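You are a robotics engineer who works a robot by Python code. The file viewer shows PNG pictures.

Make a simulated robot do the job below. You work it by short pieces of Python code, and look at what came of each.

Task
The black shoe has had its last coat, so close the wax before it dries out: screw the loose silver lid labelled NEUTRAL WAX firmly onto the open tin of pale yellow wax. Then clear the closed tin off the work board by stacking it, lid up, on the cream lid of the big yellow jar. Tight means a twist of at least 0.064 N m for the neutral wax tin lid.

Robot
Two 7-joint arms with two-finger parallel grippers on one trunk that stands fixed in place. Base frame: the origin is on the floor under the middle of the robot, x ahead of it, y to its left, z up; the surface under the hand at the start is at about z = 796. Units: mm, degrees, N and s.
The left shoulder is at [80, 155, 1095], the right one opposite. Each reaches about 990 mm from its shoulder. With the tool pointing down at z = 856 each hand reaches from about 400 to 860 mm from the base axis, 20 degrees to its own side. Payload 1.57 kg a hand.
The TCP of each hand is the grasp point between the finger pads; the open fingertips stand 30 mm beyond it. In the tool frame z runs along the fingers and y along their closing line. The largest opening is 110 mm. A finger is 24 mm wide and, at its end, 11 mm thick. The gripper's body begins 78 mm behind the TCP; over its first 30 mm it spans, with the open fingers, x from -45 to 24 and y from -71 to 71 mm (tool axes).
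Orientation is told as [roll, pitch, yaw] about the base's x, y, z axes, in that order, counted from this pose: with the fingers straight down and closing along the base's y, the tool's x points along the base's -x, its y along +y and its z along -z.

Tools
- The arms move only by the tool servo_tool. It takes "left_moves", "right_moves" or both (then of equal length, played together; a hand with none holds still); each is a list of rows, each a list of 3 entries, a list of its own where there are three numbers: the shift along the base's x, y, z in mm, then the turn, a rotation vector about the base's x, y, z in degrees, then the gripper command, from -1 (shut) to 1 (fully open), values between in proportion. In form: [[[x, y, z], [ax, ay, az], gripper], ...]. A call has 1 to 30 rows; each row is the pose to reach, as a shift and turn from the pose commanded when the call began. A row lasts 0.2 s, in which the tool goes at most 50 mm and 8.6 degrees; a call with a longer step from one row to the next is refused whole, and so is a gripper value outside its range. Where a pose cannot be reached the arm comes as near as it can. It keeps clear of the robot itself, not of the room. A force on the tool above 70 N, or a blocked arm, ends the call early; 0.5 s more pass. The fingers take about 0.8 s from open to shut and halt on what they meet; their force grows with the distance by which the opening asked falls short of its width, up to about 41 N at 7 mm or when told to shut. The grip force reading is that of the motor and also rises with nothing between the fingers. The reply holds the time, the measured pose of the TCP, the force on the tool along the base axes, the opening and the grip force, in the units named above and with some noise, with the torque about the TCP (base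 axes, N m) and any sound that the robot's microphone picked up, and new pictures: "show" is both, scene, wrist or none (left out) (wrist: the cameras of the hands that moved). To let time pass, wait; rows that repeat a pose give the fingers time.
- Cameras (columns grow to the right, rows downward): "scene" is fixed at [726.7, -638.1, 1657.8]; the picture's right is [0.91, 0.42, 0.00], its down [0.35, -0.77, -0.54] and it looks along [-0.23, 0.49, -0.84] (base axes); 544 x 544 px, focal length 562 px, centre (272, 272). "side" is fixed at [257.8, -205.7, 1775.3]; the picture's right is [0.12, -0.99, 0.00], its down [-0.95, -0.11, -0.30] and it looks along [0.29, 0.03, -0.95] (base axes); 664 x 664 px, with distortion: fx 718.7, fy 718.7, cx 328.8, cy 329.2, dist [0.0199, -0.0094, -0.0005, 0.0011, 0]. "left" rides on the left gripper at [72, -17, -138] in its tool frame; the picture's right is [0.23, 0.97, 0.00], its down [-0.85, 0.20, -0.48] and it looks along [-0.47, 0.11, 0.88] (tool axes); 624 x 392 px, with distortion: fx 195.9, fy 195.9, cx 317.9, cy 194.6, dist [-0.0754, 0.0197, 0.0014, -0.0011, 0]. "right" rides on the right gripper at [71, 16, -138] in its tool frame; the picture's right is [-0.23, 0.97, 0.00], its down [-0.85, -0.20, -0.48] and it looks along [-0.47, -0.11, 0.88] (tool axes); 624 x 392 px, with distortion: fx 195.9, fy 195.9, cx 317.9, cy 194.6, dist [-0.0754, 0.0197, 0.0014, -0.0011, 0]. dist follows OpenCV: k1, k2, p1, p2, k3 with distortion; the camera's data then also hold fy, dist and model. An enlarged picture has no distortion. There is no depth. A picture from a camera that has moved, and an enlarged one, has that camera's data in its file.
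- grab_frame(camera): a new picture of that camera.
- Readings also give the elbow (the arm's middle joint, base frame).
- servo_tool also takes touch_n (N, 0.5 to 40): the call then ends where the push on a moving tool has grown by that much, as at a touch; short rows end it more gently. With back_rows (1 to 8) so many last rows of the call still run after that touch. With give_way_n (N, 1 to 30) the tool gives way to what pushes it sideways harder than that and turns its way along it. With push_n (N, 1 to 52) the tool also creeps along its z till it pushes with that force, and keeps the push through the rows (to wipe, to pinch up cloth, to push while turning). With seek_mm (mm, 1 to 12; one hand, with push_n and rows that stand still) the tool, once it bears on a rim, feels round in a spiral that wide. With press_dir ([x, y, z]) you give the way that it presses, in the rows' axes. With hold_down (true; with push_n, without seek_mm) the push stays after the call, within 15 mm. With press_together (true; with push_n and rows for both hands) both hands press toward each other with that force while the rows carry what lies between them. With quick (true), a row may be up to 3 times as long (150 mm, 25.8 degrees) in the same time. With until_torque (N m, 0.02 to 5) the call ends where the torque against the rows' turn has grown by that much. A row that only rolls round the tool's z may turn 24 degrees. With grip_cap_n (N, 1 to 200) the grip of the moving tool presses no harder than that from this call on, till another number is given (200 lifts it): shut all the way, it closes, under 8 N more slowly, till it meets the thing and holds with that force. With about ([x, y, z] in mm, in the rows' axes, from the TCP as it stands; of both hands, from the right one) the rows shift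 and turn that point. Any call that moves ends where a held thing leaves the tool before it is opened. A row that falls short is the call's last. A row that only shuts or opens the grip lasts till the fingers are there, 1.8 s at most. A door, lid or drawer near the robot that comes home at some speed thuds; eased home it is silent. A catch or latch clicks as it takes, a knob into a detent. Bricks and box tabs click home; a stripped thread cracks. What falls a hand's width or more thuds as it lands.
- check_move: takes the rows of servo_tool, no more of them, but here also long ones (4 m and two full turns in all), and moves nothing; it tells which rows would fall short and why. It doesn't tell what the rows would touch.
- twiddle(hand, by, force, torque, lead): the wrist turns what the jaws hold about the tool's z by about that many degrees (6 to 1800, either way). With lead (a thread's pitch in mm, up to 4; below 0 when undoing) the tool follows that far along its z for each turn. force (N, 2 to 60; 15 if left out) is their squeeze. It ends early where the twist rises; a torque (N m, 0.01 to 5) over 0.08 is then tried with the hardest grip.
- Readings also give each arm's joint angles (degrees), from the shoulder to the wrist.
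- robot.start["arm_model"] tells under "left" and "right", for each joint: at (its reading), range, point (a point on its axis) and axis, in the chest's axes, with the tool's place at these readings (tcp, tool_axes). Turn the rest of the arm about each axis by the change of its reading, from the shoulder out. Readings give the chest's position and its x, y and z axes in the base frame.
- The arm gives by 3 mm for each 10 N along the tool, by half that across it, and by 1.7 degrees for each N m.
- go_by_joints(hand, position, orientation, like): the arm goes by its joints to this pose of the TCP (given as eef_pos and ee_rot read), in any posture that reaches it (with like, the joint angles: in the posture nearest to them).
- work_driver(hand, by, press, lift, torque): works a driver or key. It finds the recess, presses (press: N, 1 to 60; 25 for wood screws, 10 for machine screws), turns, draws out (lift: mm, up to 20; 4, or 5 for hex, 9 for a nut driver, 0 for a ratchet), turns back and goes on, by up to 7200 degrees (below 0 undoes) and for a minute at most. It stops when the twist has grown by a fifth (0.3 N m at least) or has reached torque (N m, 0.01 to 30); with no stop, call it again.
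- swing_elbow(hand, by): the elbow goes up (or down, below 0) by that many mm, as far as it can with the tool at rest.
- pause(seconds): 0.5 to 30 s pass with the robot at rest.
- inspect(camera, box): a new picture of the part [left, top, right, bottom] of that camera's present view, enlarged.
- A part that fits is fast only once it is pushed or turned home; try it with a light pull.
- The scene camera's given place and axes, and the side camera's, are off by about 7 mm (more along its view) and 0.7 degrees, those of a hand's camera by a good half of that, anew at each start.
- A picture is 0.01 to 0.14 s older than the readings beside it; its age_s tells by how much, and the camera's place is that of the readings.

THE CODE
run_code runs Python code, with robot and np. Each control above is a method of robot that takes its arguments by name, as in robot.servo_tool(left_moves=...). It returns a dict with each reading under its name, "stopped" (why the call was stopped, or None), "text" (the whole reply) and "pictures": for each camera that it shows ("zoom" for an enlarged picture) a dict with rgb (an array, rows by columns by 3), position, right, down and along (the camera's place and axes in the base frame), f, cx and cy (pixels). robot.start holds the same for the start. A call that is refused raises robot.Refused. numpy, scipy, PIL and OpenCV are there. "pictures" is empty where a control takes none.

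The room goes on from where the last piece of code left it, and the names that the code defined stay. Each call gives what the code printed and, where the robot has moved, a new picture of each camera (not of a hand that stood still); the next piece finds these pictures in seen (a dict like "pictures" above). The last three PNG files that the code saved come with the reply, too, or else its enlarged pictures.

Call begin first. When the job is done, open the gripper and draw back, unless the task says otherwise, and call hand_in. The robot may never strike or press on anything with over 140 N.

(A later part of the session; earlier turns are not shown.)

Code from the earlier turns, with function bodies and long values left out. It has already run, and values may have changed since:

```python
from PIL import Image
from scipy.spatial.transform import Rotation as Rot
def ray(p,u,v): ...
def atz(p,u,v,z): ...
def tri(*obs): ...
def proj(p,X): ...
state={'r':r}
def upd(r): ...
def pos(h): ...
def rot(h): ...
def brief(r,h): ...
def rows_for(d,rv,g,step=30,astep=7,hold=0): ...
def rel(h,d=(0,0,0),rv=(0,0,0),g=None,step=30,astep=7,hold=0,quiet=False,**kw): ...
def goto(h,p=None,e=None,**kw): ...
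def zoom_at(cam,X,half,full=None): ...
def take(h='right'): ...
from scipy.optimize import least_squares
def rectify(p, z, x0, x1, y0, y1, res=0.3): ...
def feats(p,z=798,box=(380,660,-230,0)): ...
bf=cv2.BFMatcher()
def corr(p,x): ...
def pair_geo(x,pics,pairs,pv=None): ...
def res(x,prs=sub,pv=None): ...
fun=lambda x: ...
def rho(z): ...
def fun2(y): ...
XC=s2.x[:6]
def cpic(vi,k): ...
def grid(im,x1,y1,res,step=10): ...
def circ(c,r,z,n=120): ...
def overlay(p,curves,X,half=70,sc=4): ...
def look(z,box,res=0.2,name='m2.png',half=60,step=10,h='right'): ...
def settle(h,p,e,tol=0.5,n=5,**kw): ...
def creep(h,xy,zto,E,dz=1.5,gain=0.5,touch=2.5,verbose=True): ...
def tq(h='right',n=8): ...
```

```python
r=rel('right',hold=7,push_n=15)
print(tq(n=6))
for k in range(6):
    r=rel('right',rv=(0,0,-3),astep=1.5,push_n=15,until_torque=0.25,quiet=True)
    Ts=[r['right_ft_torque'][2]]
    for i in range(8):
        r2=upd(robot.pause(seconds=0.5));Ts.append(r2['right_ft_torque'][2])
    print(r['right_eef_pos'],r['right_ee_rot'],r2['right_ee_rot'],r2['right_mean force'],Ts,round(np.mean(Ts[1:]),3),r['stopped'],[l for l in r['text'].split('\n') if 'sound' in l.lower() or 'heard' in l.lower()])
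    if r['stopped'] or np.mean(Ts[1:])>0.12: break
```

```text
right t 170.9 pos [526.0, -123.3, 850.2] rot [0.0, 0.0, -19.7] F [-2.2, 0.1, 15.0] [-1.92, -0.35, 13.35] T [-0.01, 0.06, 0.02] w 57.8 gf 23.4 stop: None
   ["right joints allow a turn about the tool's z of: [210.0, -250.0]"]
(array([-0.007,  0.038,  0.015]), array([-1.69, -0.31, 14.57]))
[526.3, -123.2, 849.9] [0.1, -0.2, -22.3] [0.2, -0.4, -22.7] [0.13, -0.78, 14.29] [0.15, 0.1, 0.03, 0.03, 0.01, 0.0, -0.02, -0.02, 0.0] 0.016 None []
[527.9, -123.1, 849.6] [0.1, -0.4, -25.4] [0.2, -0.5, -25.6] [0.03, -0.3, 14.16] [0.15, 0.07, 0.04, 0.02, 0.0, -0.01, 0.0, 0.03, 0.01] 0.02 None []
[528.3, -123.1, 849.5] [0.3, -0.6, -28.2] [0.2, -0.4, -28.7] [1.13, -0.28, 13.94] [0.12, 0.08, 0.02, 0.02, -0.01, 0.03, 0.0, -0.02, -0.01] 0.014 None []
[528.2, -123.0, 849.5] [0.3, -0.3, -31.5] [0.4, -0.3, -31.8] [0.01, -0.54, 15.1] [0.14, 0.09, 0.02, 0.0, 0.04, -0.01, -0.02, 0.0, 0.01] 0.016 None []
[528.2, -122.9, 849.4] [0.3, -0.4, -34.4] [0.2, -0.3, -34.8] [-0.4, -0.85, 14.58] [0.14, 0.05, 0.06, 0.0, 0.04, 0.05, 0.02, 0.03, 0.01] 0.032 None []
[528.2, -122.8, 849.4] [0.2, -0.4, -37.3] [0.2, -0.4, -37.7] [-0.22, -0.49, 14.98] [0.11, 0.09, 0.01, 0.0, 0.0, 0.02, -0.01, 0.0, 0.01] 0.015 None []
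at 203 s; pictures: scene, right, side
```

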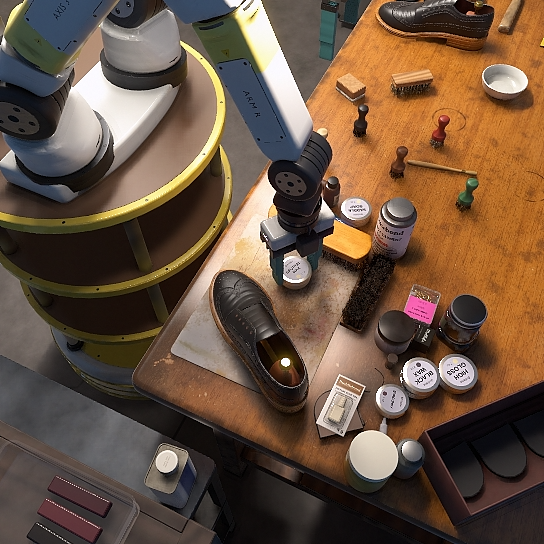

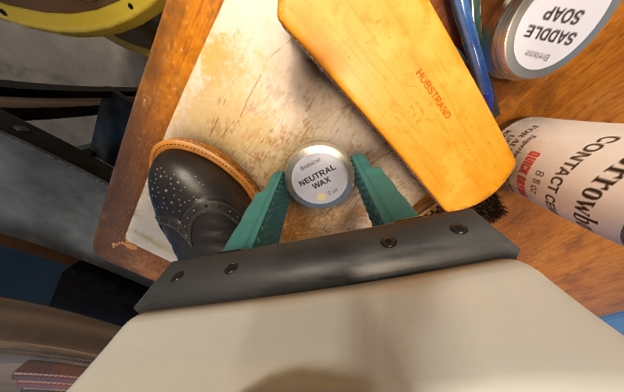

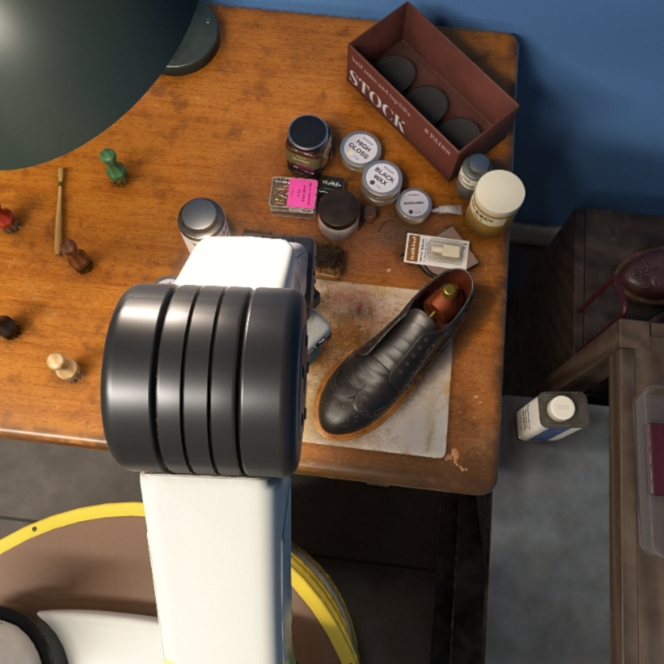

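```python
for i in range(8):
    r=rel('right',(0,0,1.5),hold=3,quiet=True)
    if r['right_mean force'][2]<2.5: break
brief(r,'right')
closed_pos=pos('right')
r=rel('right',g=0.3,hold=3)
r=rel('right',(0,0,50),step=10,hold=1)
TIN=np.array([*closed_pos[:2],831])
goto('right',(470,-123,905),(0,0,0),step=20,hold=2)
r=upd(robot.pause(seconds=0.6))
pa=corr(zoom_at('right',TIN,34),XC)
s2_=robot.inspect(camera='scene',box=[270,245,325,300])['pictures']['zoom']
goto('right',(440,-123,905),(0,-12,0),step=20,hold=2)
r=upd(robot.pause(seconds=0.6))
pb=corr(zoom_at('right',TIN,34),XC)
Image.fromarray(np.vstack([pa['rgb'],pb['rgb']])).save('m.png')
Image.fromarray(s2_['rgb']).save('m2.png')
```

```text
right t 205.9 pos [525.9, -124.8, 848.4] rot [0.1, -0.4, -37.6] F [0.5, 0.8, 2.0] [0.57, 0.14, 2.13] T [0.0, -0.04, 0.03] w 57.8 gf 23.4 stop: None
   ["right joints allow a turn about the tool's z of: [190.0, -270.0]"]
right t 207.3 pos [526.8, -124.4, 848.6] rot [0.1, -0.4, -37.6] F [-0.1, -0.4, -0.6] [0.05, 0.1, 0.67] T [0.0, -0.02, -0.01] w 71.9 gf 0.1 stop: None
   ["right joints allow a turn about the tool's z of: [190.0, -270.0]"]
right t 208.7 pos [527.0, -122.9, 900.2] rot [0.1, -0.4, -37.6] F [-0.4, -0.4, -0.2] None T [0.02, -0.01, 0.01] w 71.9 gf 0.0 stop: None
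   ["right joints allow a turn about the tool's z of: [190.0, -270.0]"]
right t 210.3 pos [471.5, -121.9, 904.8] rot [0.0, 0.3, -0.1] F [0.4, -0.4, 0.2] [0.28, 0.62, 0.65] T [0.0, -0.02, 0.0] w 71.9 gf 0.0 stop: None
   ["right joints allow a turn about the tool's z of: [230.0, -240.0]"]
right t 211.9 pos [439.3, -122.4, 903.4] rot [0.3, -12.0, 0.0] F [0.5, -0.8, 0.2] [-0.07, -0.37, -0.4] T [-0.04, 0.0, 0.01] w 71.9 gf 0.0 stop: None
   ["right joints allow a turn about the tool's z of: [240.0, -250.0]"]
at 212 s; pictures: scene, right, side, m.png, m2.png
```

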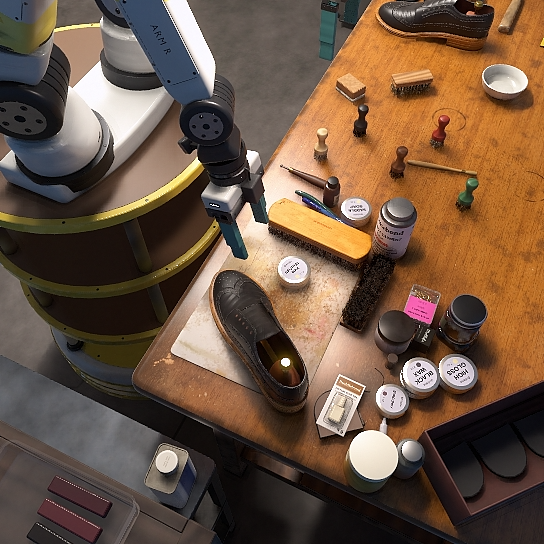

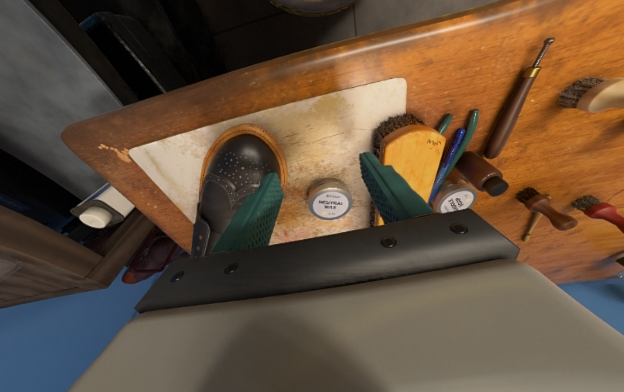

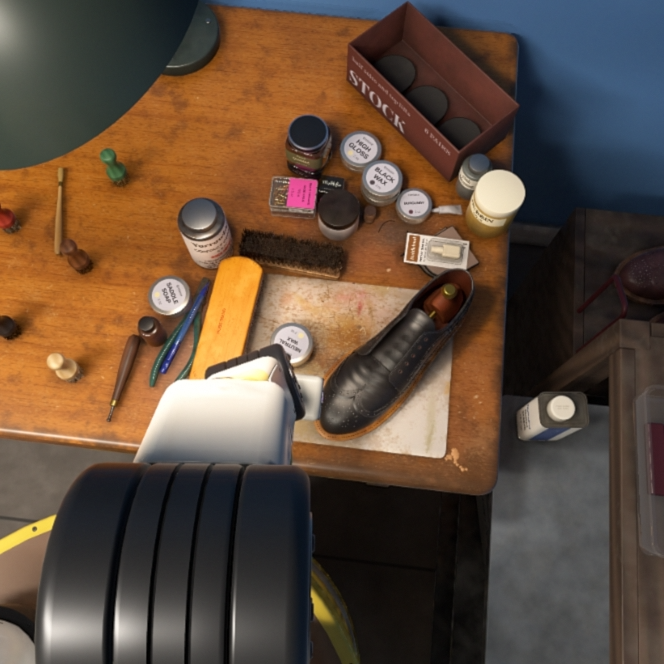

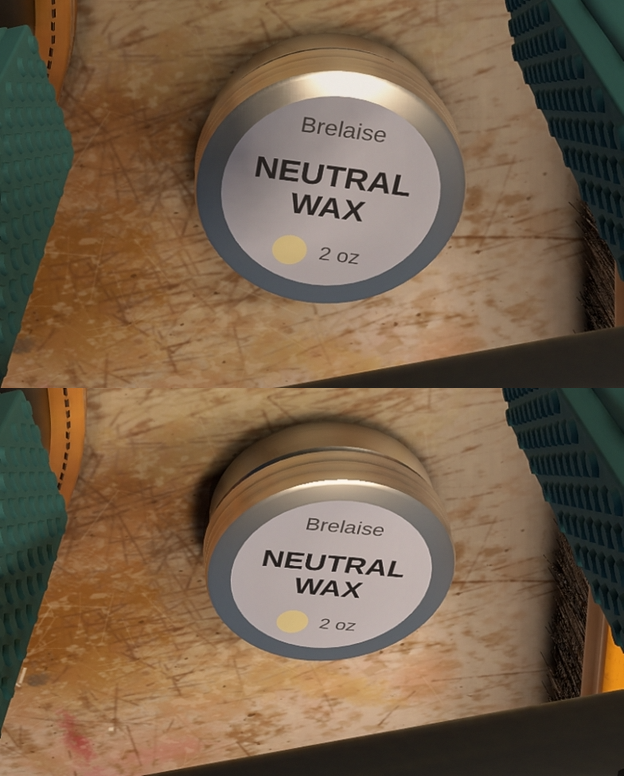

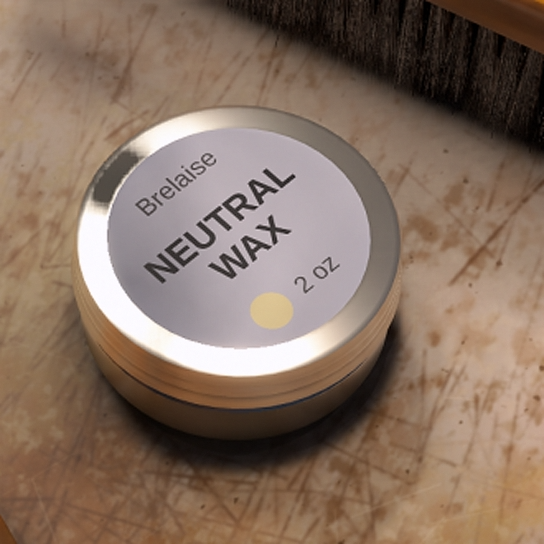

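```python
ps=[pa,pb]
for p,e in [((570,-123,905),(0,0,0)),((526,-123,905),(0,0,80)),((526,-123,905),(0,0,-30))]:
    if e[2]==-30: goto('right',p,(0,0,20),step=25,astep=8,quiet=True)
    goto('right',p,e,step=25,astep=8,hold=2,quiet=True)
    upd(robot.pause(seconds=0.6))
    ps.append(corr(zoom_at('right',TIN,45),XC))
brief(state['r'],'right')
def plane_from(ps,z,box,c,rad):
    Fs=[feats(p,z=z,box=box) for p in ps];pp=[]
    for i in range(len(ps)):
        for j in range(i+1,len(ps)):
            for m,n in bf.knnMatch(Fs[i][2],Fs[j][2],k=2):
                if m.distance<0.7*n.distance and np.linalg.norm(Fs[i][0][m.queryIdx]-Fs[j][0][m.trainIdx])<70:
                    pp.append((i,j,*Fs[i][1][m.queryIdx],*Fs[j][1][m.trainIdx]))
    pp=np.array(pp)
    e,X=pair_geo(np.zeros(6),[(i,p) for i,p in enumerate(ps)],pp)
    d=np.linalg.norm(X[:,:2]-c,axis=1)
    for i in range(len(ps)):
        for j in range(i+1,len(ps)):
            m=(pp[:,0]==i)&(pp[:,1]==j)
            a_=m&(d<rad)&(np.abs(e-np.median(e[m]))<0.4)&(np.abs(X[:,2]-z)<6);b_=m&(d>35)&(np.abs(e-np.median(e[m]))<0.5)&(np.abs(X[:,2]-807)<8)
            if a_.sum()>10 and b_.sum()>10:
                def fit(k):
                    A_=np.c_[X[k,:2]-c,np.ones(k.sum())]
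                    return least_squares(lambda w:A_@w-X[k,2],[0,0,np.median(X[k,2])],loss='soft_l1',f_scale=0.2).x
                wa,wb=fit(a_),fit(b_)
                print(i,j,a_.sum(),b_.sum(),'top',wa[2].round(1),'board',wb[2].round(1),'h',(wa[2]-wb[2]).round(1),'tilt',np.degrees(wa[:2]-wb[:2]).round(1))
plane_from(ps,831,(456,596,-193,-53),TIN[:2],23)
t=[grid(rectify(p,831.3,486,566,-164,-84,0.16)[0],566,-84,0.16) for p in ps[2:]]
Image.fromarray(np.hstack(t)).save('m.png')
```

```text
right t 222.9 pos [525.8, -124.1, 903.0] rot [0.1, -0.2, -29.7] F [-0.2, -0.1, -1.0] [-0.03, -0.02, -0.52] T [0.01, 0.02, 0.03] w 71.9 gf 0.0 stop: None
0 1 74 342 top 829.2 board 802.8 h 26.3 tilt [-0.2  0.5]
0 2 76 368 top 835.2 board 809.8 h 25.5 tilt [-0.2 -0.1]
0 3 83 192 top 834.1 board 808.5 h 25.6 tilt [ 0.1 -0.1]
0 4 78 275 top 832.5 board 806.6 h 25.9 tilt [-0.2  0.2]
1 2 68 295 top 832.6 board 806.8 h 25.8 tilt [-0.2  0.1]
1 3 70 173 top 832.1 board 806.2 h 25.9 tilt [-0.1  0. ]
1 4 74 237 top 831.1 board 805.0 h 26.1 tilt [0.1 0.1]
2 3 60 187 top 835.9 board 810.6 h 25.3 tilt [-0.1  0.2]
2 4 77 332 top 833.1 board 807.7 h 25.4 tilt [ 0.1 -0.3]
3 4 66 204 top 833.4 board 807.8 h 25.6 tilt [ 0.  -0.1]
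at 223 s; pictures: scene, right, side, m.png
```

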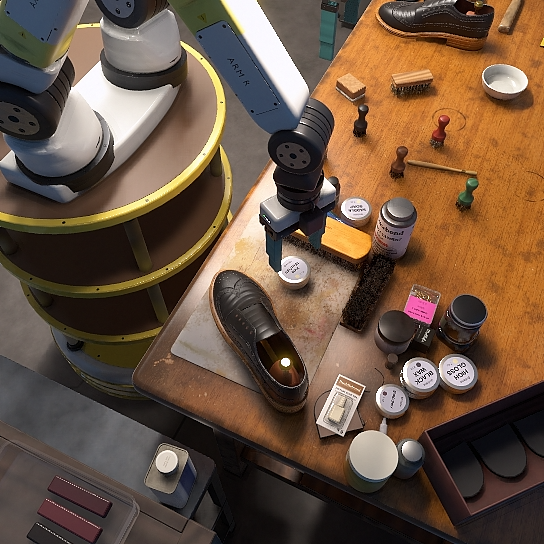

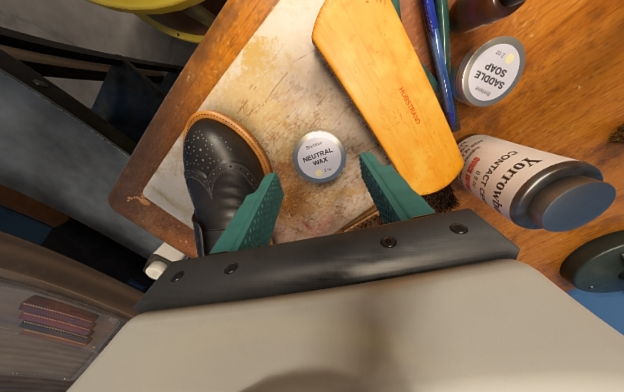

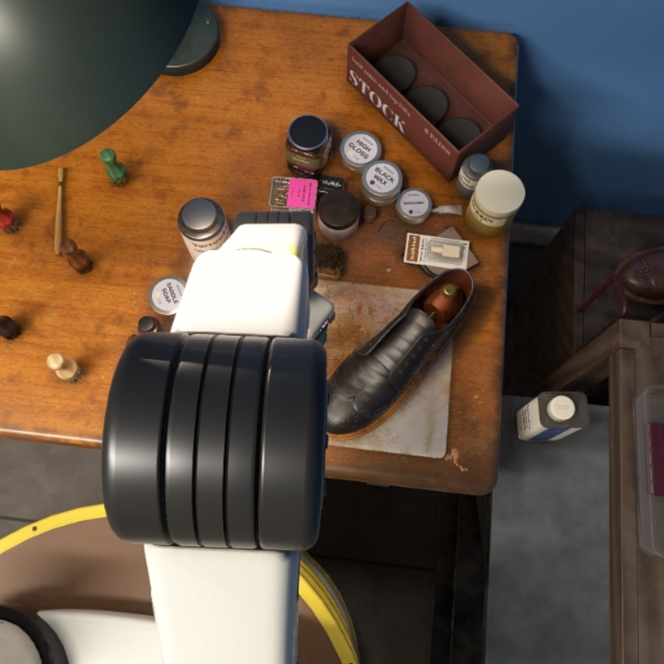

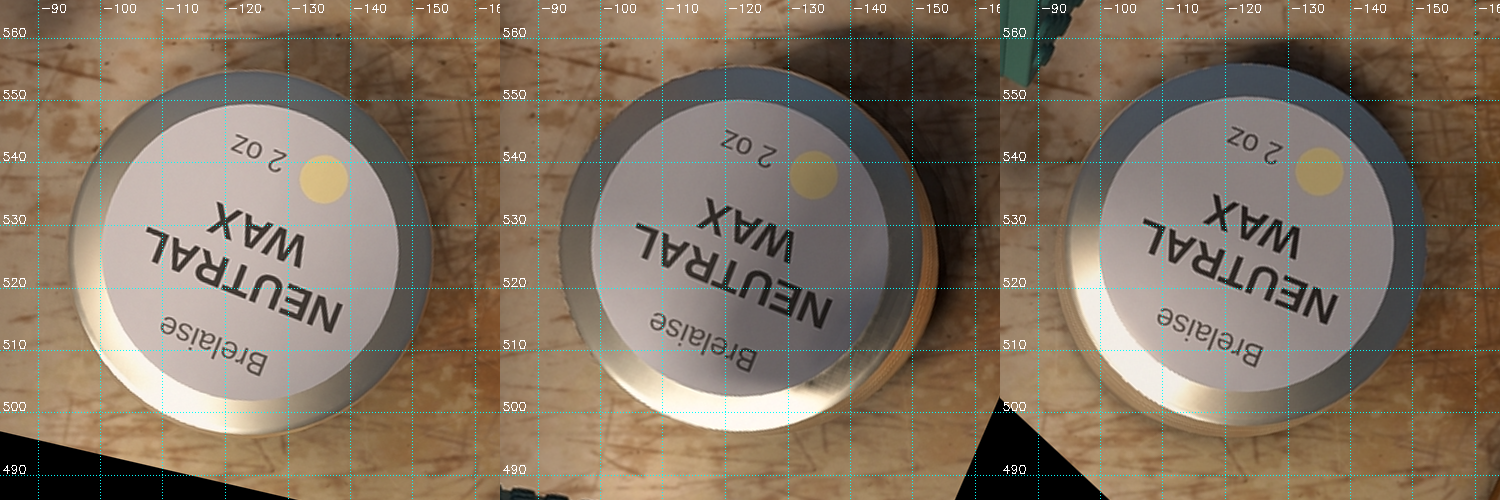

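```python
E=(0,0,60)
goto('right',(526,-123.3,880),E,step=15,astep=8,hold=1)
settle('right',(526,-123.3,872),E,tol=0.8,n=3)
p2,i2=look(832.6,(486,566,-164,-84),0.16,'m2.png',half=45)
r=rel('right',(0,0,-17),step=3,touch_n=3)
settle('right',(526,-123.3,852.7),E,tol=0.7,n=4)
r=rel('right',g=-1,hold=3,grip_cap_n=32)
s2_=robot.inspect(camera='scene',box=[260,235,335,310])['pictures']['zoom']
Image.fromarray(s2_['rgb']).save('m.png')
```

```text
right t 225.9 pos [527.6, -123.6, 882.6] rot [-0.2, 0.0, 60.3] F [-0.3, -0.1, 0.8] None T [0.01, 0.01, -0.02] w 71.9 gf 0.1 stop: None
   ["right joints allow a turn about the tool's z of: [280.0, -170.0]"]
right t 227.7 pos [527.3, -122.5, 871.8] rot [0.2, 0.0, 60.0] F [-0.6, -0.5, 0.9] None T [-0.02, 0.01, 0.06] w 71.9 gf 0.0 stop: None
   ["right joints allow a turn about the tool's z of: [280.0, -170.0]"]
right t 229.3 pos [527.1, -123.9, 853.6] rot [0.2, 0.0, 60.0] F [-0.6, -0.2, 0.5] None T [-0.04, -0.01, 0.02] w 71.9 gf 0.0 stop: None
   ["right joints allow a turn about the tool's z of: [290.0, -170.0]"]
right t 231.3 pos [525.1, -122.0, 853.5] rot [0.2, 0.0, 60.2] F [0.3, -0.2, -0.7] None T [-0.01, -0.03, 0.01] w 71.9 gf 0.1 stop: None
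   ["right joints allow a turn about the tool's z of: [290.0, -170.0]"]
right t 232.9 pos [524.7, -122.4, 853.2] rot [0.0, -0.3, 60.0] F [-0.3, 0.3, 0.0] [-0.14, -0.18, -0.03] T [-0.03, -0.01, 0.02] w 57.5 gf 31.2 stop: None
   ["right joints allow a turn about the tool's z of: [290.0, -170.0]"]
at 233 s; pictures: scene, right, side, m2.png, m.png
```

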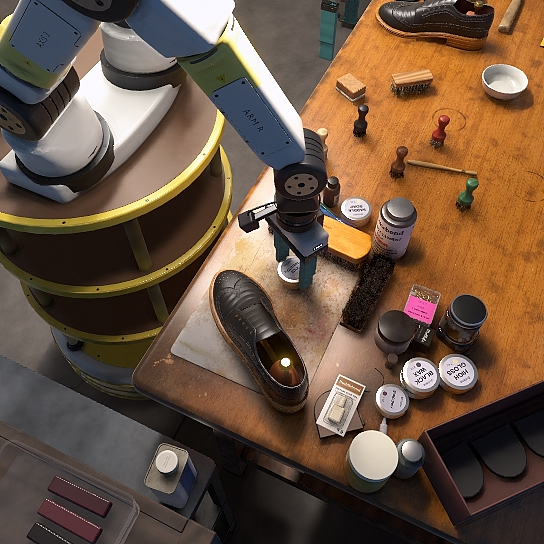

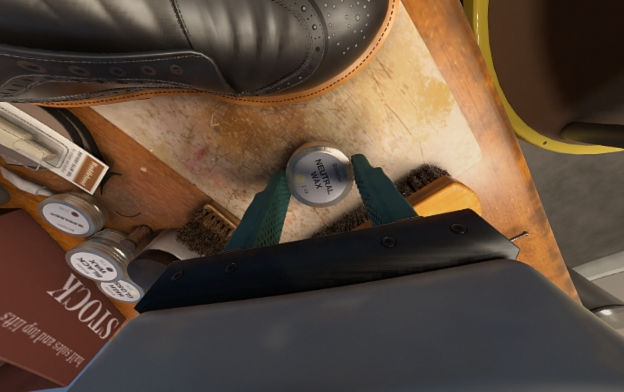

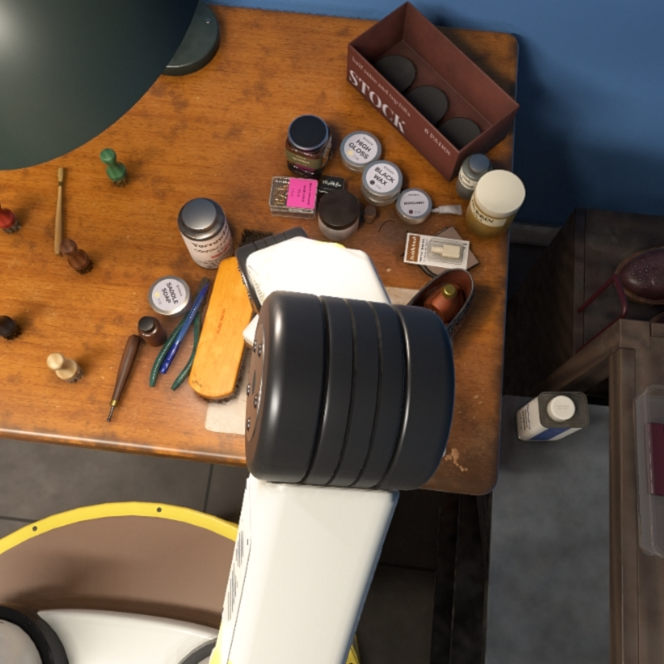

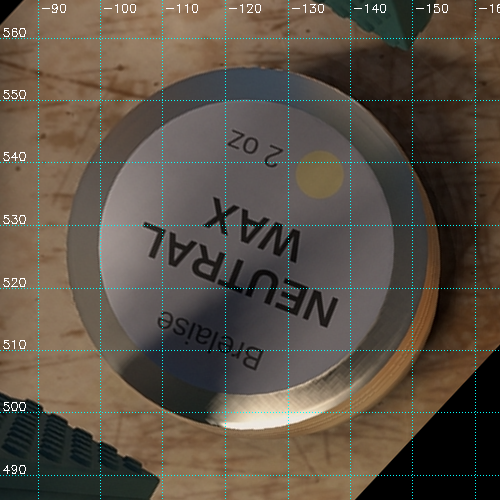

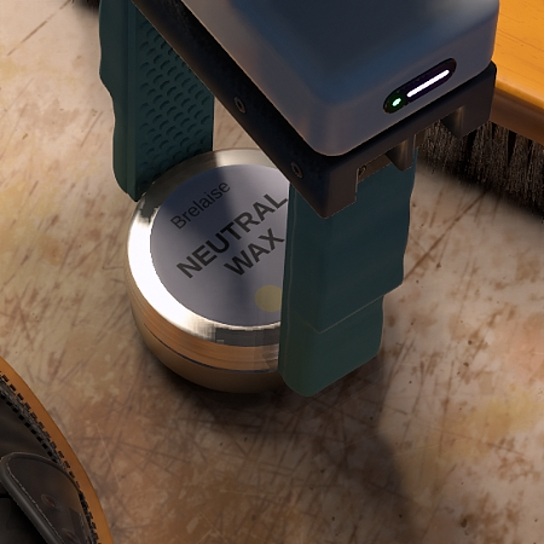

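```python
for pn in (6,12,20):
    r=rel('right',hold=6,push_n=pn,quiet=True)
    Ts=[];Fs=[]
    for k in range(7):
        r=rel('right',rv=(0,0,-4),astep=2,push_n=pn,until_torque=0.3,quiet=True)
        Ts.append(r['right_ft_torque'][2]);Fs.append(r['right_force'][2])
        ex=[l for l in r['text'].split('\n') if not l.startswith(('left','right','chest','t:'))]
        if ex: print(ex)
        if r['stopped']: break
    print(pn,r['right_eef_pos'],r['right_ee_rot'],'Tz',Ts,round(np.mean(Ts),3),'Fz',round(np.mean(Fs),1),r['right_gripper_width'])
    if r['stopped']: break
s2_=robot.inspect(camera='scene',box=[260,235,335,310])['pictures']['zoom']
z=robot.inspect(camera='right',box=[240,110,400,210])
```

```text
6 [527.1, -123.0, 851.1] [-0.2, -0.2, 32.1] Tz [0.09, 0.0, 0.09, 0.03, 0.07, 0.06, 0.08] 0.06 Fz 6.4 57.5
12 [527.1, -122.8, 851.0] [-0.2, -0.4, 4.2] Tz [0.13, 0.1, 0.12, 0.13, 0.13, 0.16, 0.11] 0.126 Fz 11.7 57.5
20 [527.8, -122.2, 851.3] [0.1, -0.4, -23.8] Tz [0.22, 0.2, 0.16, 0.2, 0.24, 0.2, 0.18] 0.2 Fz 19.4 57.5
at 253 s; pictures: scene, right, side, 400_zoom.png, 401_zoom.png
```

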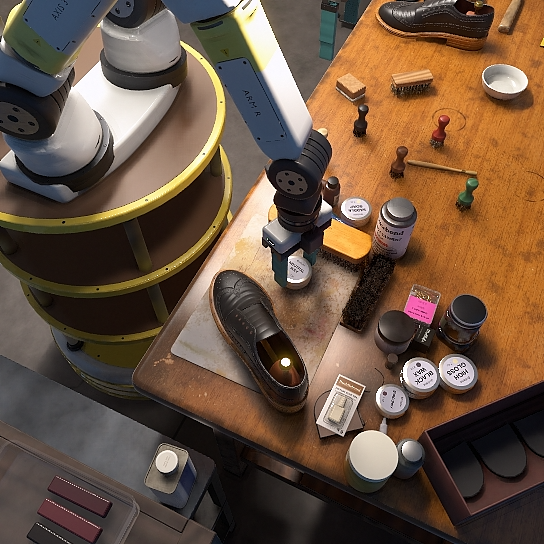

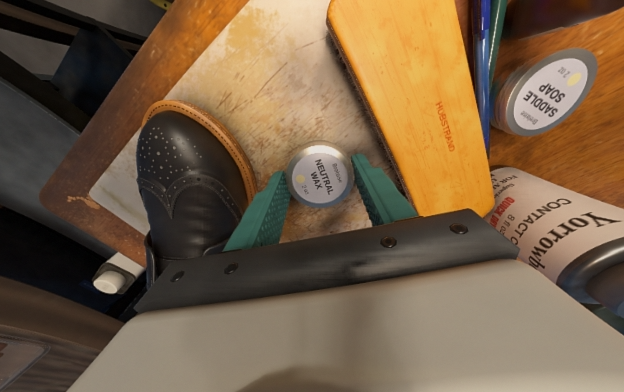

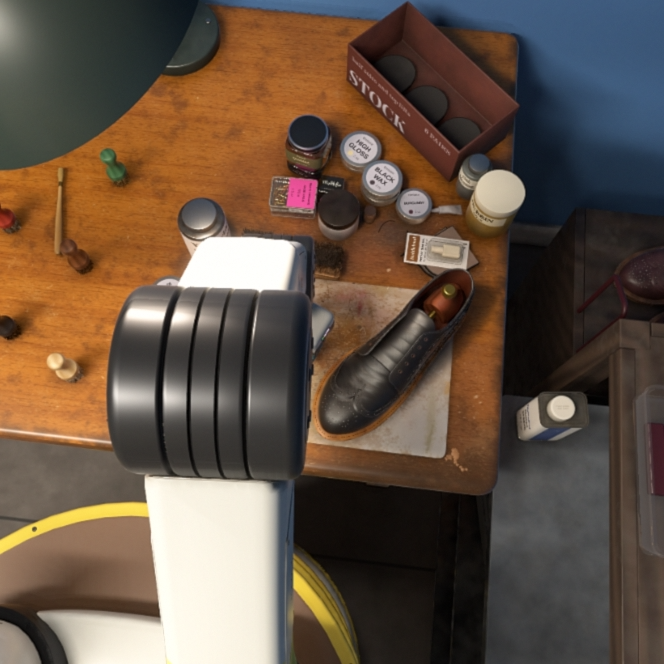

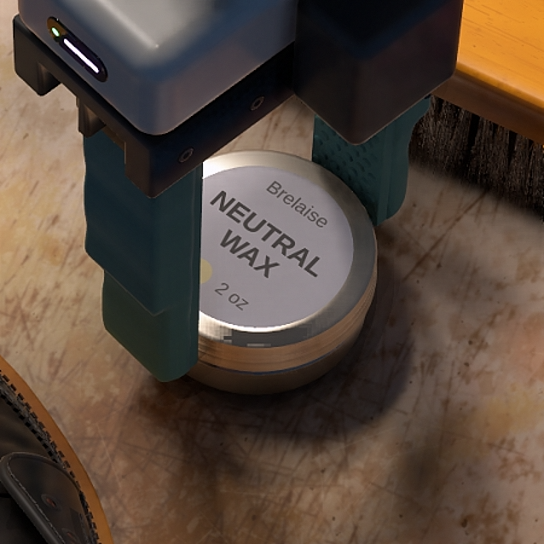

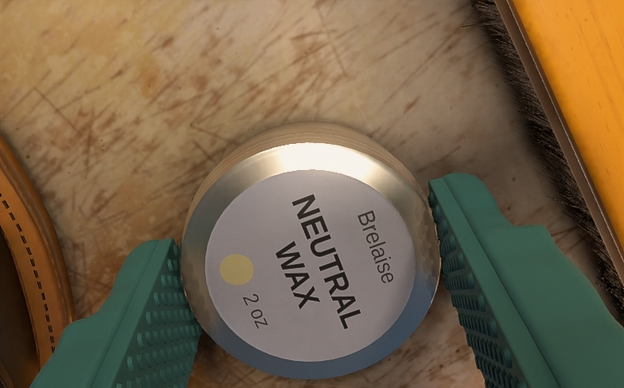

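```python
rel('right',(0,0,6),step=2,hold=2)
rel('right',(0,0,10),step=2,hold=2)
r=upd(robot.pause(seconds=3));brief(r,'right')
s2_=robot.inspect(camera='scene',box=[260,235,335,310])['pictures']['zoom']
```

```text
right t 253.8 pos [527.8, -122.3, 851.4] rot [0.1, -0.3, -24.1] F [-0.1, 0.0, 6.1] [0.08, 0.73, 6.12] T [0.01, -0.09, 0.04] w 57.5 gf 31.7 stop: None
   ["right joints allow a turn about the tool's z of: [200.0, -260.0]"]
right t 255.4 pos [525.6, -122.3, 858.5] rot [-0.2, -0.1, -24.1] F [0.0, 0.0, 0.4] [0.47, 0.03, -0.37] T [0.01, -0.02, 0.0] w 57.5 gf 31.1 stop: None
   ["right joints allow a turn about the tool's z of: [200.0, -260.0]"]
right t 258.4 pos [525.5, -122.3, 858.5] rot [-0.2, -0.1, -24.1] F [-0.4, -0.9, 0.1] [0.01, 0.08, -0.43] T [-0.02, 0.02, 0.02] w 57.5 gf 31.3 stop: None
at 258 s; pictures: scene, right, side, 406_zoom.png
```

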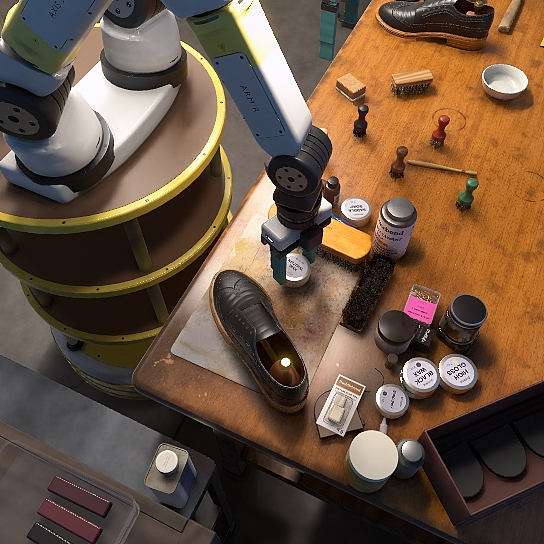

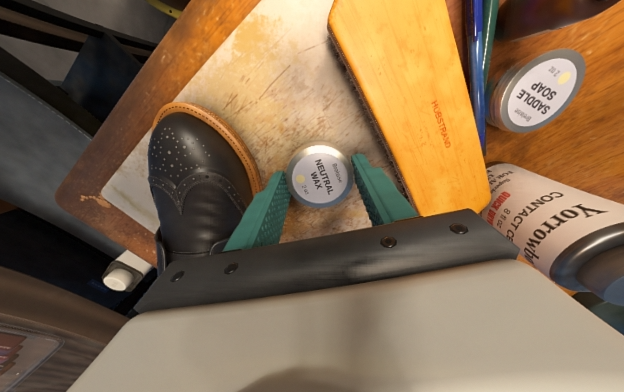

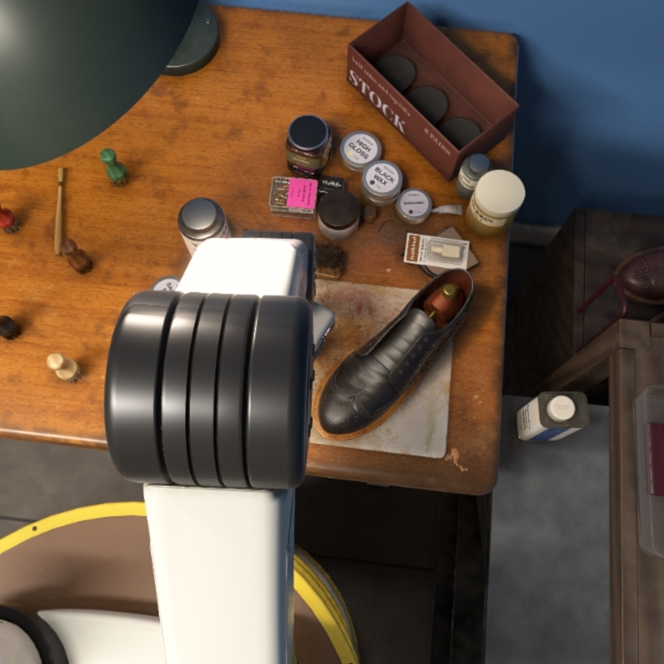

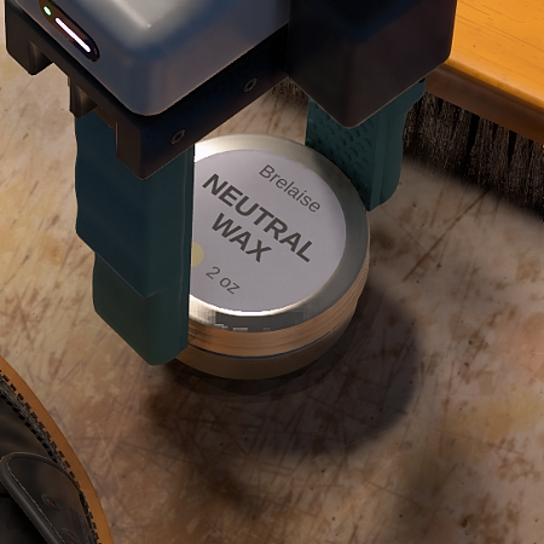

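```python
r=rel('right',(0,0,-11),step=0.7,touch_n=2.0)
r=upd(robot.pause(seconds=1));brief(r,'right')
TIN=np.array([*pos('right')[:2],832.6])
rel('right',g=0.35,hold=3)
rel('right',(0,0,40),step=10)
goto('right',(540,-140,1000),(0,0,-20),step=25)
JAR=np.array([760,-388,890.])
jv=[]
for p,e in [((660,-370,1000),(0,0,-20)),((745,-385,985),(0,0,-20)),((730,-320,990),(0,0,-60))]:
    print(robot.check_move(right_moves=[[list(np.array(p)-pos('right')),list((Rot.from_euler('xyz',e,degrees=True)*rot('right').inv()).as_rotvec(degrees=True)),0.35]])['text'])
    goto('right',p,e,step=25,hold=2)
    upd(robot.pause(seconds=0.6))
    jv.append(corr(zoom_at('right',JAR,55),XC))
Image.fromarray(np.vstack([p['rgb'] for p in jv])).save('m.png')
```

```text
right t 261.5 pos [526.1, -122.6, 852.3] rot [-0.2, -0.1, -24.1] F [-0.5, 0.3, -0.2] None T [0.05, 0.01, 0.03] w 57.5 gf 31.5 stop: stopped in row 13 (right hand): the force on the tool changed by as much as was asked; the commanded pose now lies on the row's line, as far along as the tool got
   ["right joints allow a turn about the tool's z of: [200.0, -260.0]", "stopped in row 13 (right hand): the force on the tool changed by as much as was asked; the commanded pose now lies on the row's line, as far along as the tool got"]
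right t 262.5 pos [526.1, -122.6, 852.4] rot [-0.2, -0.1, -24.1] F [0.4, -0.4, -0.9] [0.22, -0.05, -0.19] T [-0.03, 0.0, 0.01] w 57.5 gf 31.9 stop: None
right t 263.9 pos [526.1, -122.7, 851.8] rot [-0.3, 0.0, -24.1] F [0.4, 0.1, -0.1] [-0.29, -0.02, 0.05] T [0.01, 0.0, -0.01] w 73.6 gf 0.0 stop: None
   ["right joints allow a turn about the tool's z of: [200.0, -260.0]"]
right t 265.1 pos [526.1, -124.4, 892.2] rot [-0.3, 0.0, -24.0] F [0.5, 0.1, -0.4] None T [-0.05, -0.02, -0.03] w 73.6 gf 0.0 stop: None
   ["right joints allow a turn about the tool's z of: [200.0, -260.0]"]
right t 266.5 pos [540.5, -137.0, 1000.3] rot [-0.1, -0.2, -19.9] F [0.8, -0.8, 0.1] None T [0.0, 0.0, 0.0] w 73.6 gf 0.0 stop: None
   ["right joints allow a turn about the tool's z of: [210.0, -250.0]"]
every row is in reach
right t 269.8 pos [659.1, -371.4, 1000.1] rot [0.3, 0.0, -20.0] F [-0.1, -0.4, 0.1] [0.28, -0.04, 0.16] T [0.0, 0.0, 0.0] w 73.6 gf 0.1 stop: None
   ["right joints allow a turn about the tool's z of: [200.0, -190.0]"]
every row is in reach
right t 271.8 pos [745.6, -382.7, 984.7] rot [0.0, 0.0, -20.0] F [-0.5, -0.5, -1.2] [0.35, 0.03, 0.64] T [-0.01, 0.01, 0.03] w 73.6 gf 0.1 stop: None
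   ["right joints allow a turn about the tool's z of: [180.0, -180.0]"]
every row is in reach
right t 274.0 pos [729.3, -322.3, 991.1] rot [-0.1, 0.1, -60.4] F [-0.1, -0.2, 0.1] [-0.29, 0.0, 0.0] T [-0.02, -0.02, -0.03] w 73.6 gf 0.1 stop: None
   ["right joints allow a turn about the tool's z of: [150.0, -240.0]"]
at 275 s; pictures: scene, right, side, m.png
```

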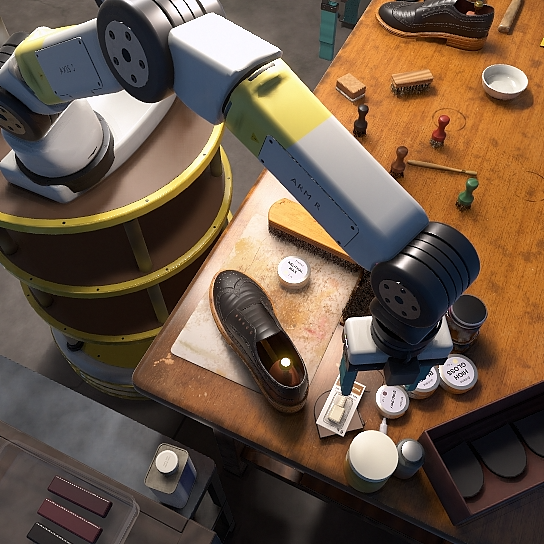

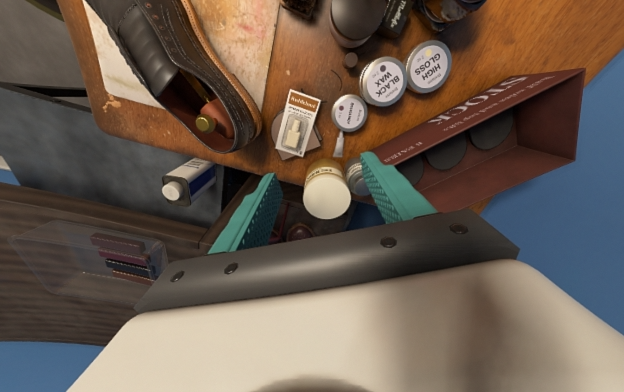

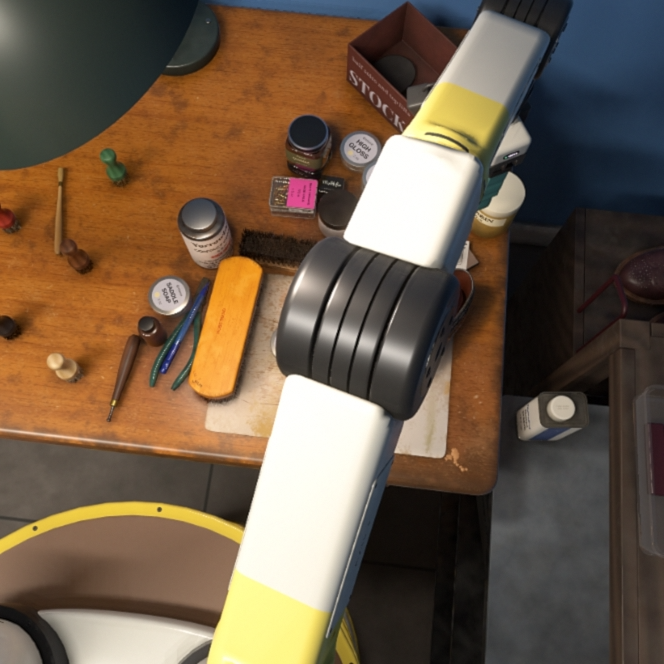

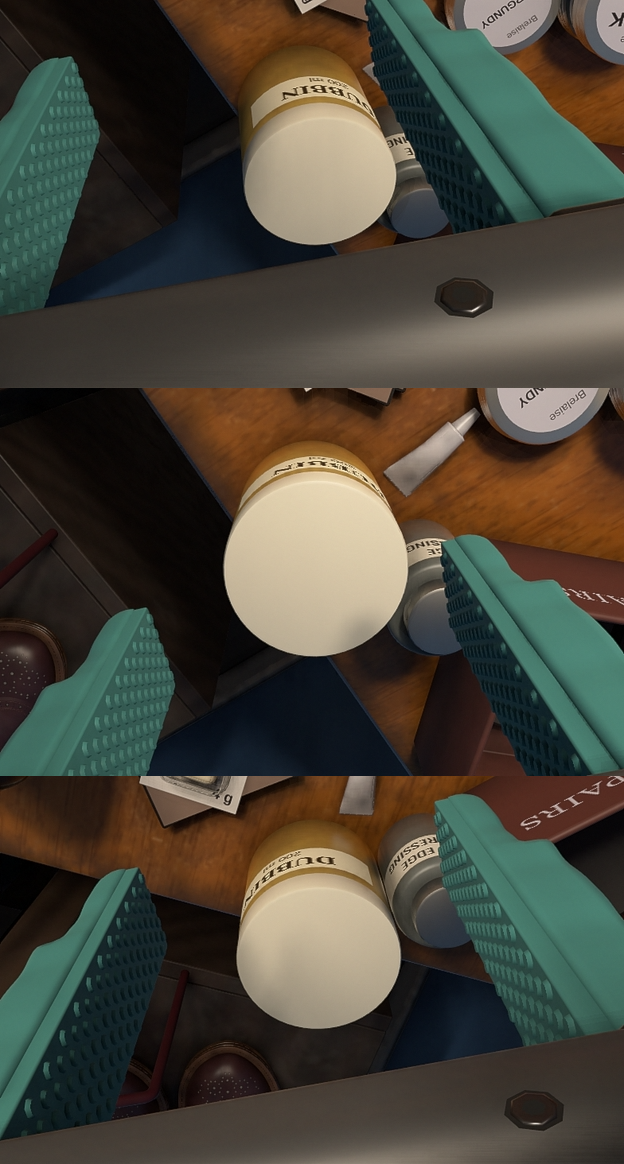

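```python
from scipy.ndimage import map_coordinates
def edge_pts(p,c,r0,angs):
    g=p['rgb'].astype(float).sum(2);out=[]
    for a_ in np.radians(angs):
        rr=np.arange(r0*0.6,r0*1.3,0.25)
        u=c[0]+rr*np.cos(a_);v=c[1]+rr*np.sin(a_)
        s=map_coordinates(g,[v-0.5,u-0.5],order=1)
        d=s[4:]-s[:-4];k=np.argmin(d)
        if d[k]<-50: out.append((u[k+2],v[k+2]))
    return np.array(out)
cs=[((319,181),72),((316,179),90),((318,181),78)]
EP=[edge_pts(p,c_,r0,np.arange(0,181,5)) for p,(c_,r0) in zip(jv,cs)]
def rj(w):
    return np.concatenate([[np.linalg.norm(atz(p,u,v,w[2])[:2]-w[:2])-w[3] for u,v in ep] for p,ep in zip(jv,EP)])
sj=least_squares(rj,[760,-388,885,34],loss='soft_l1',f_scale=0.3);print(sj.x,np.median(np.abs(sj.fun)),[len(e) for e in EP])
JAR=sj.x[:3]
t=[overlay(p,[(circ(JAR,sj.x[3],JAR[2],60),(255,0,0))],JAR,half=120,sc=2) for p in jv]
Image.fromarray(np.hstack(t)).save('m.png')
print('bottle cap',tri((jv[0],415,213),(jv[2],441,917-776)))
```

```text
[ 759.321 -387.158  887.717   32.447] 0.6536284489794753 [37, 37, 37]
bottle cap (array([ 803.324, -357.885,  877.605]), [0.0, 0.0])
at 275 s; pictures: m.png
```

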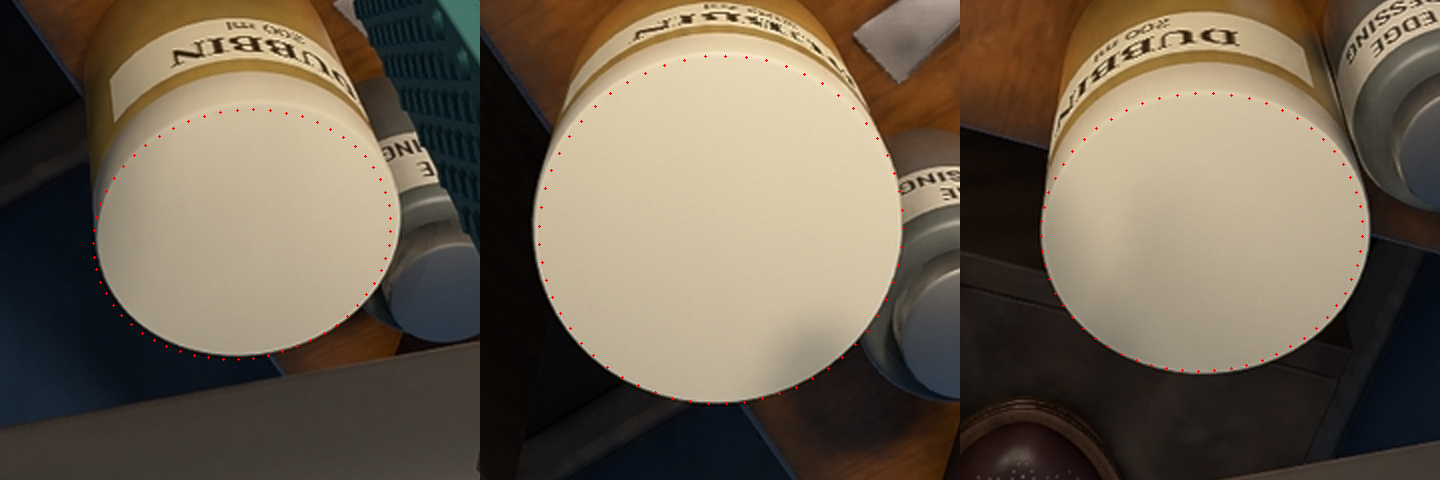

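```python
E=(0,0,-20)
goto('right',(530,-130,1000),E,step=25)
goto('right',(526,-122.6,885),E,step=20,hold=2)
settle('right',(526,-122.6,878),E,tol=0.8,n=3)
p2,i2=look(832.6,(486,566,-164,-84),0.16,'m2.png',half=45)
```

```text
right t 277.6 pos [530.4, -130.1, 999.7] rot [0.0, -0.1, -19.8] F [0.1, 0.5, -0.7] None T [-0.01, 0.0, 0.01] w 73.6 gf 0.1 stop: None
   ["right joints allow a turn about the tool's z of: [210.0, -250.0]"]
right t 279.9 pos [524.6, -122.5, 884.5] rot [0.1, 0.0, -19.9] F [0.5, -0.4, -0.4] [-0.03, -0.08, 0.19] T [0.04, 0.0, -0.01] w 73.6 gf 0.1 stop: None
   ["right joints allow a turn about the tool's z of: [200.0, -250.0]"]
right t 281.7 pos [524.9, -121.0, 879.6] rot [0.1, 0.2, -19.7] F [-0.8, -0.6, 0.9] None T [0.01, -0.01, 0.01] w 73.6 gf 0.1 stop: None
   ["right joints allow a turn about the tool's z of: [210.0, -250.0]"]
at 282 s; pictures: scene, right, side, m2.png
```

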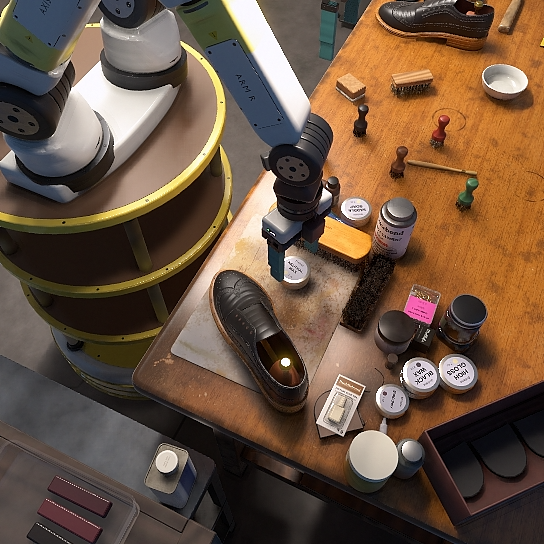

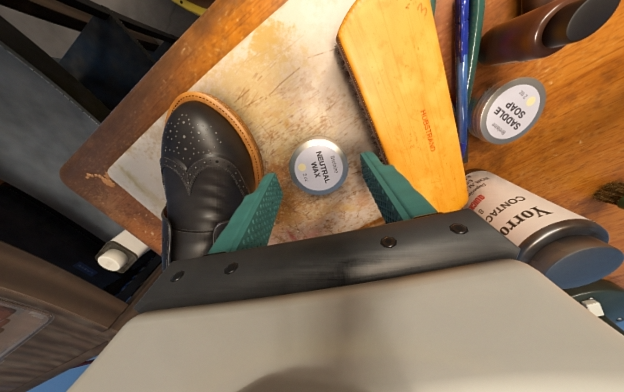

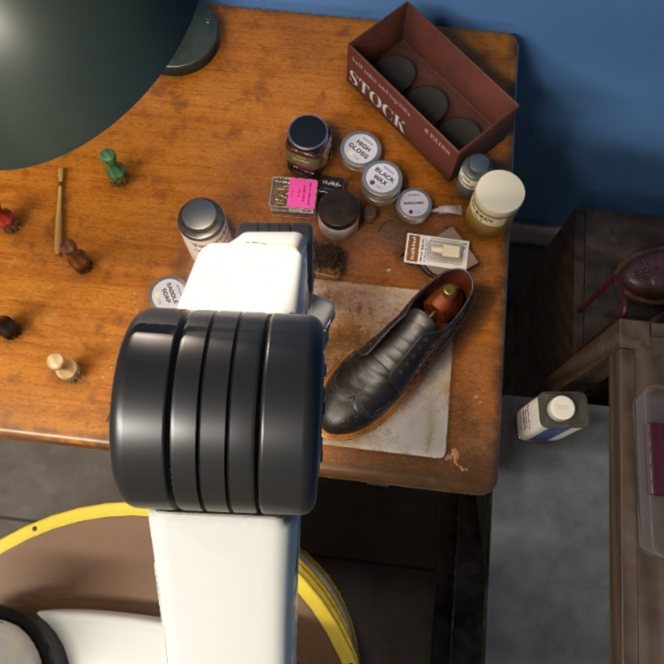

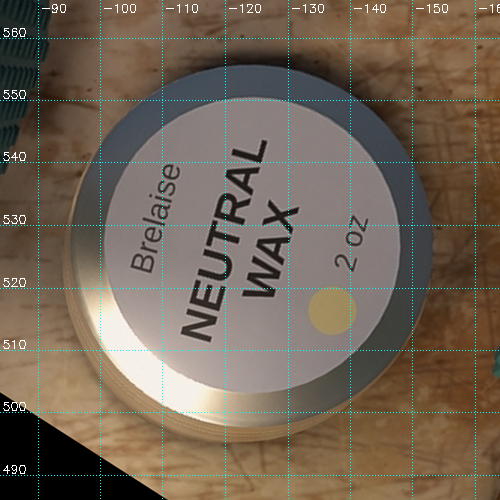

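```python
goto('right',(526.5,-123.8,872),E,step=4,hold=1)
r=rel('right',(0,0,-26),step=3,touch_n=3)
settle('right',(526.5,-123.8,846),E,tol=0.9,n=3)
r=rel('right',g=-1,hold=3,grip_cap_n=30)
gp=pos('right');gr=state['r']['right_ee_rot']
assert 55<r['right_gripper_width']<60
rel('right',(0,0,30),step=6,hold=1)
goto('right',(535,-135,985),E,step=20,hold=2)
r=upd(robot.pause(seconds=1));brief(r,'right')
P=pos('right');zh=corr(robot.inspect(camera='right',box=[240,120,400,220])['pictures']['zoom'],XC)
i2,_,_=rectify(zh,832.6+P[2]-gp[2],P[0]-40,P[0]+40,P[1]-40,P[1]+40,0.16)
Image.fromarray(grid(i2,40,40,0.16)).save('m.png')
```

```text
right t 282.8 pos [527.8, -124.4, 871.6] rot [-0.2, -0.3, -20.2] F [-0.3, 0.2, 0.0] None T [-0.04, 0.0, -0.01] w 73.6 gf 0.1 stop: None
   ["right joints allow a turn about the tool's z of: [210.0, -250.0]"]
right t 285.1 pos [527.4, -125.5, 845.5] rot [-0.2, -0.3, -20.2] F [-0.5, -0.7, 0.4] None T [-0.03, 0.0, 0.04] w 73.6 gf 0.1 stop: None
   ["right joints allow a turn about the tool's z of: [210.0, -250.0]"]
right t 286.8 pos [525.2, -123.5, 845.5] rot [0.0, -0.2, -19.9] F [0.4, -0.2, -0.4] None T [-0.01, 0.01, 0.01] w 73.6 gf 0.0 stop: None
   ["right joints allow a turn about the tool's z of: [210.0, -250.0]"]
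right t 289.6 pos [524.3, -123.6, 845.3] rot [-0.3, 0.1, -20.0] F [-0.1, -0.3, 0.7] [-0.07, 0.08, 0.04] T [-0.05, -0.01, -0.02] w 57.9 gf 23.8 stop: None
   ["right joints allow a turn about the tool's z of: [210.0, -250.0]"]
right t 291.0 pos [524.4, -124.8, 876.2] rot [-0.3, 0.1, -20.0] F [-0.3, 0.1, -0.9] None T [-0.01, 0.01, -0.05] w 57.9 gf 23.4 stop: None
   ["right joints allow a turn about the tool's z of: [210.0, -250.0]"]
right t 292.8 pos [535.3, -136.2, 982.6] rot [0.1, -0.2, -19.9] F [0.5, 0.1, -0.6] [-0.28, -0.38, -0.26] T [0.01, -0.01, -0.02] w 57.9 gf 23.8 stop: None
   ["right joints allow a turn about the tool's z of: [210.0, -250.0]"]
right t 293.8 pos [535.0, -136.1, 982.4] rot [0.1, -0.2, -19.9] F [0.1, 0.6, -0.5] [0.03, -0.25, -0.45] T [-0.01, -0.01, 0.01] w 57.9 gf 23.6 stop: None
at 294 s; pictures: scene, right, side, m.png
```

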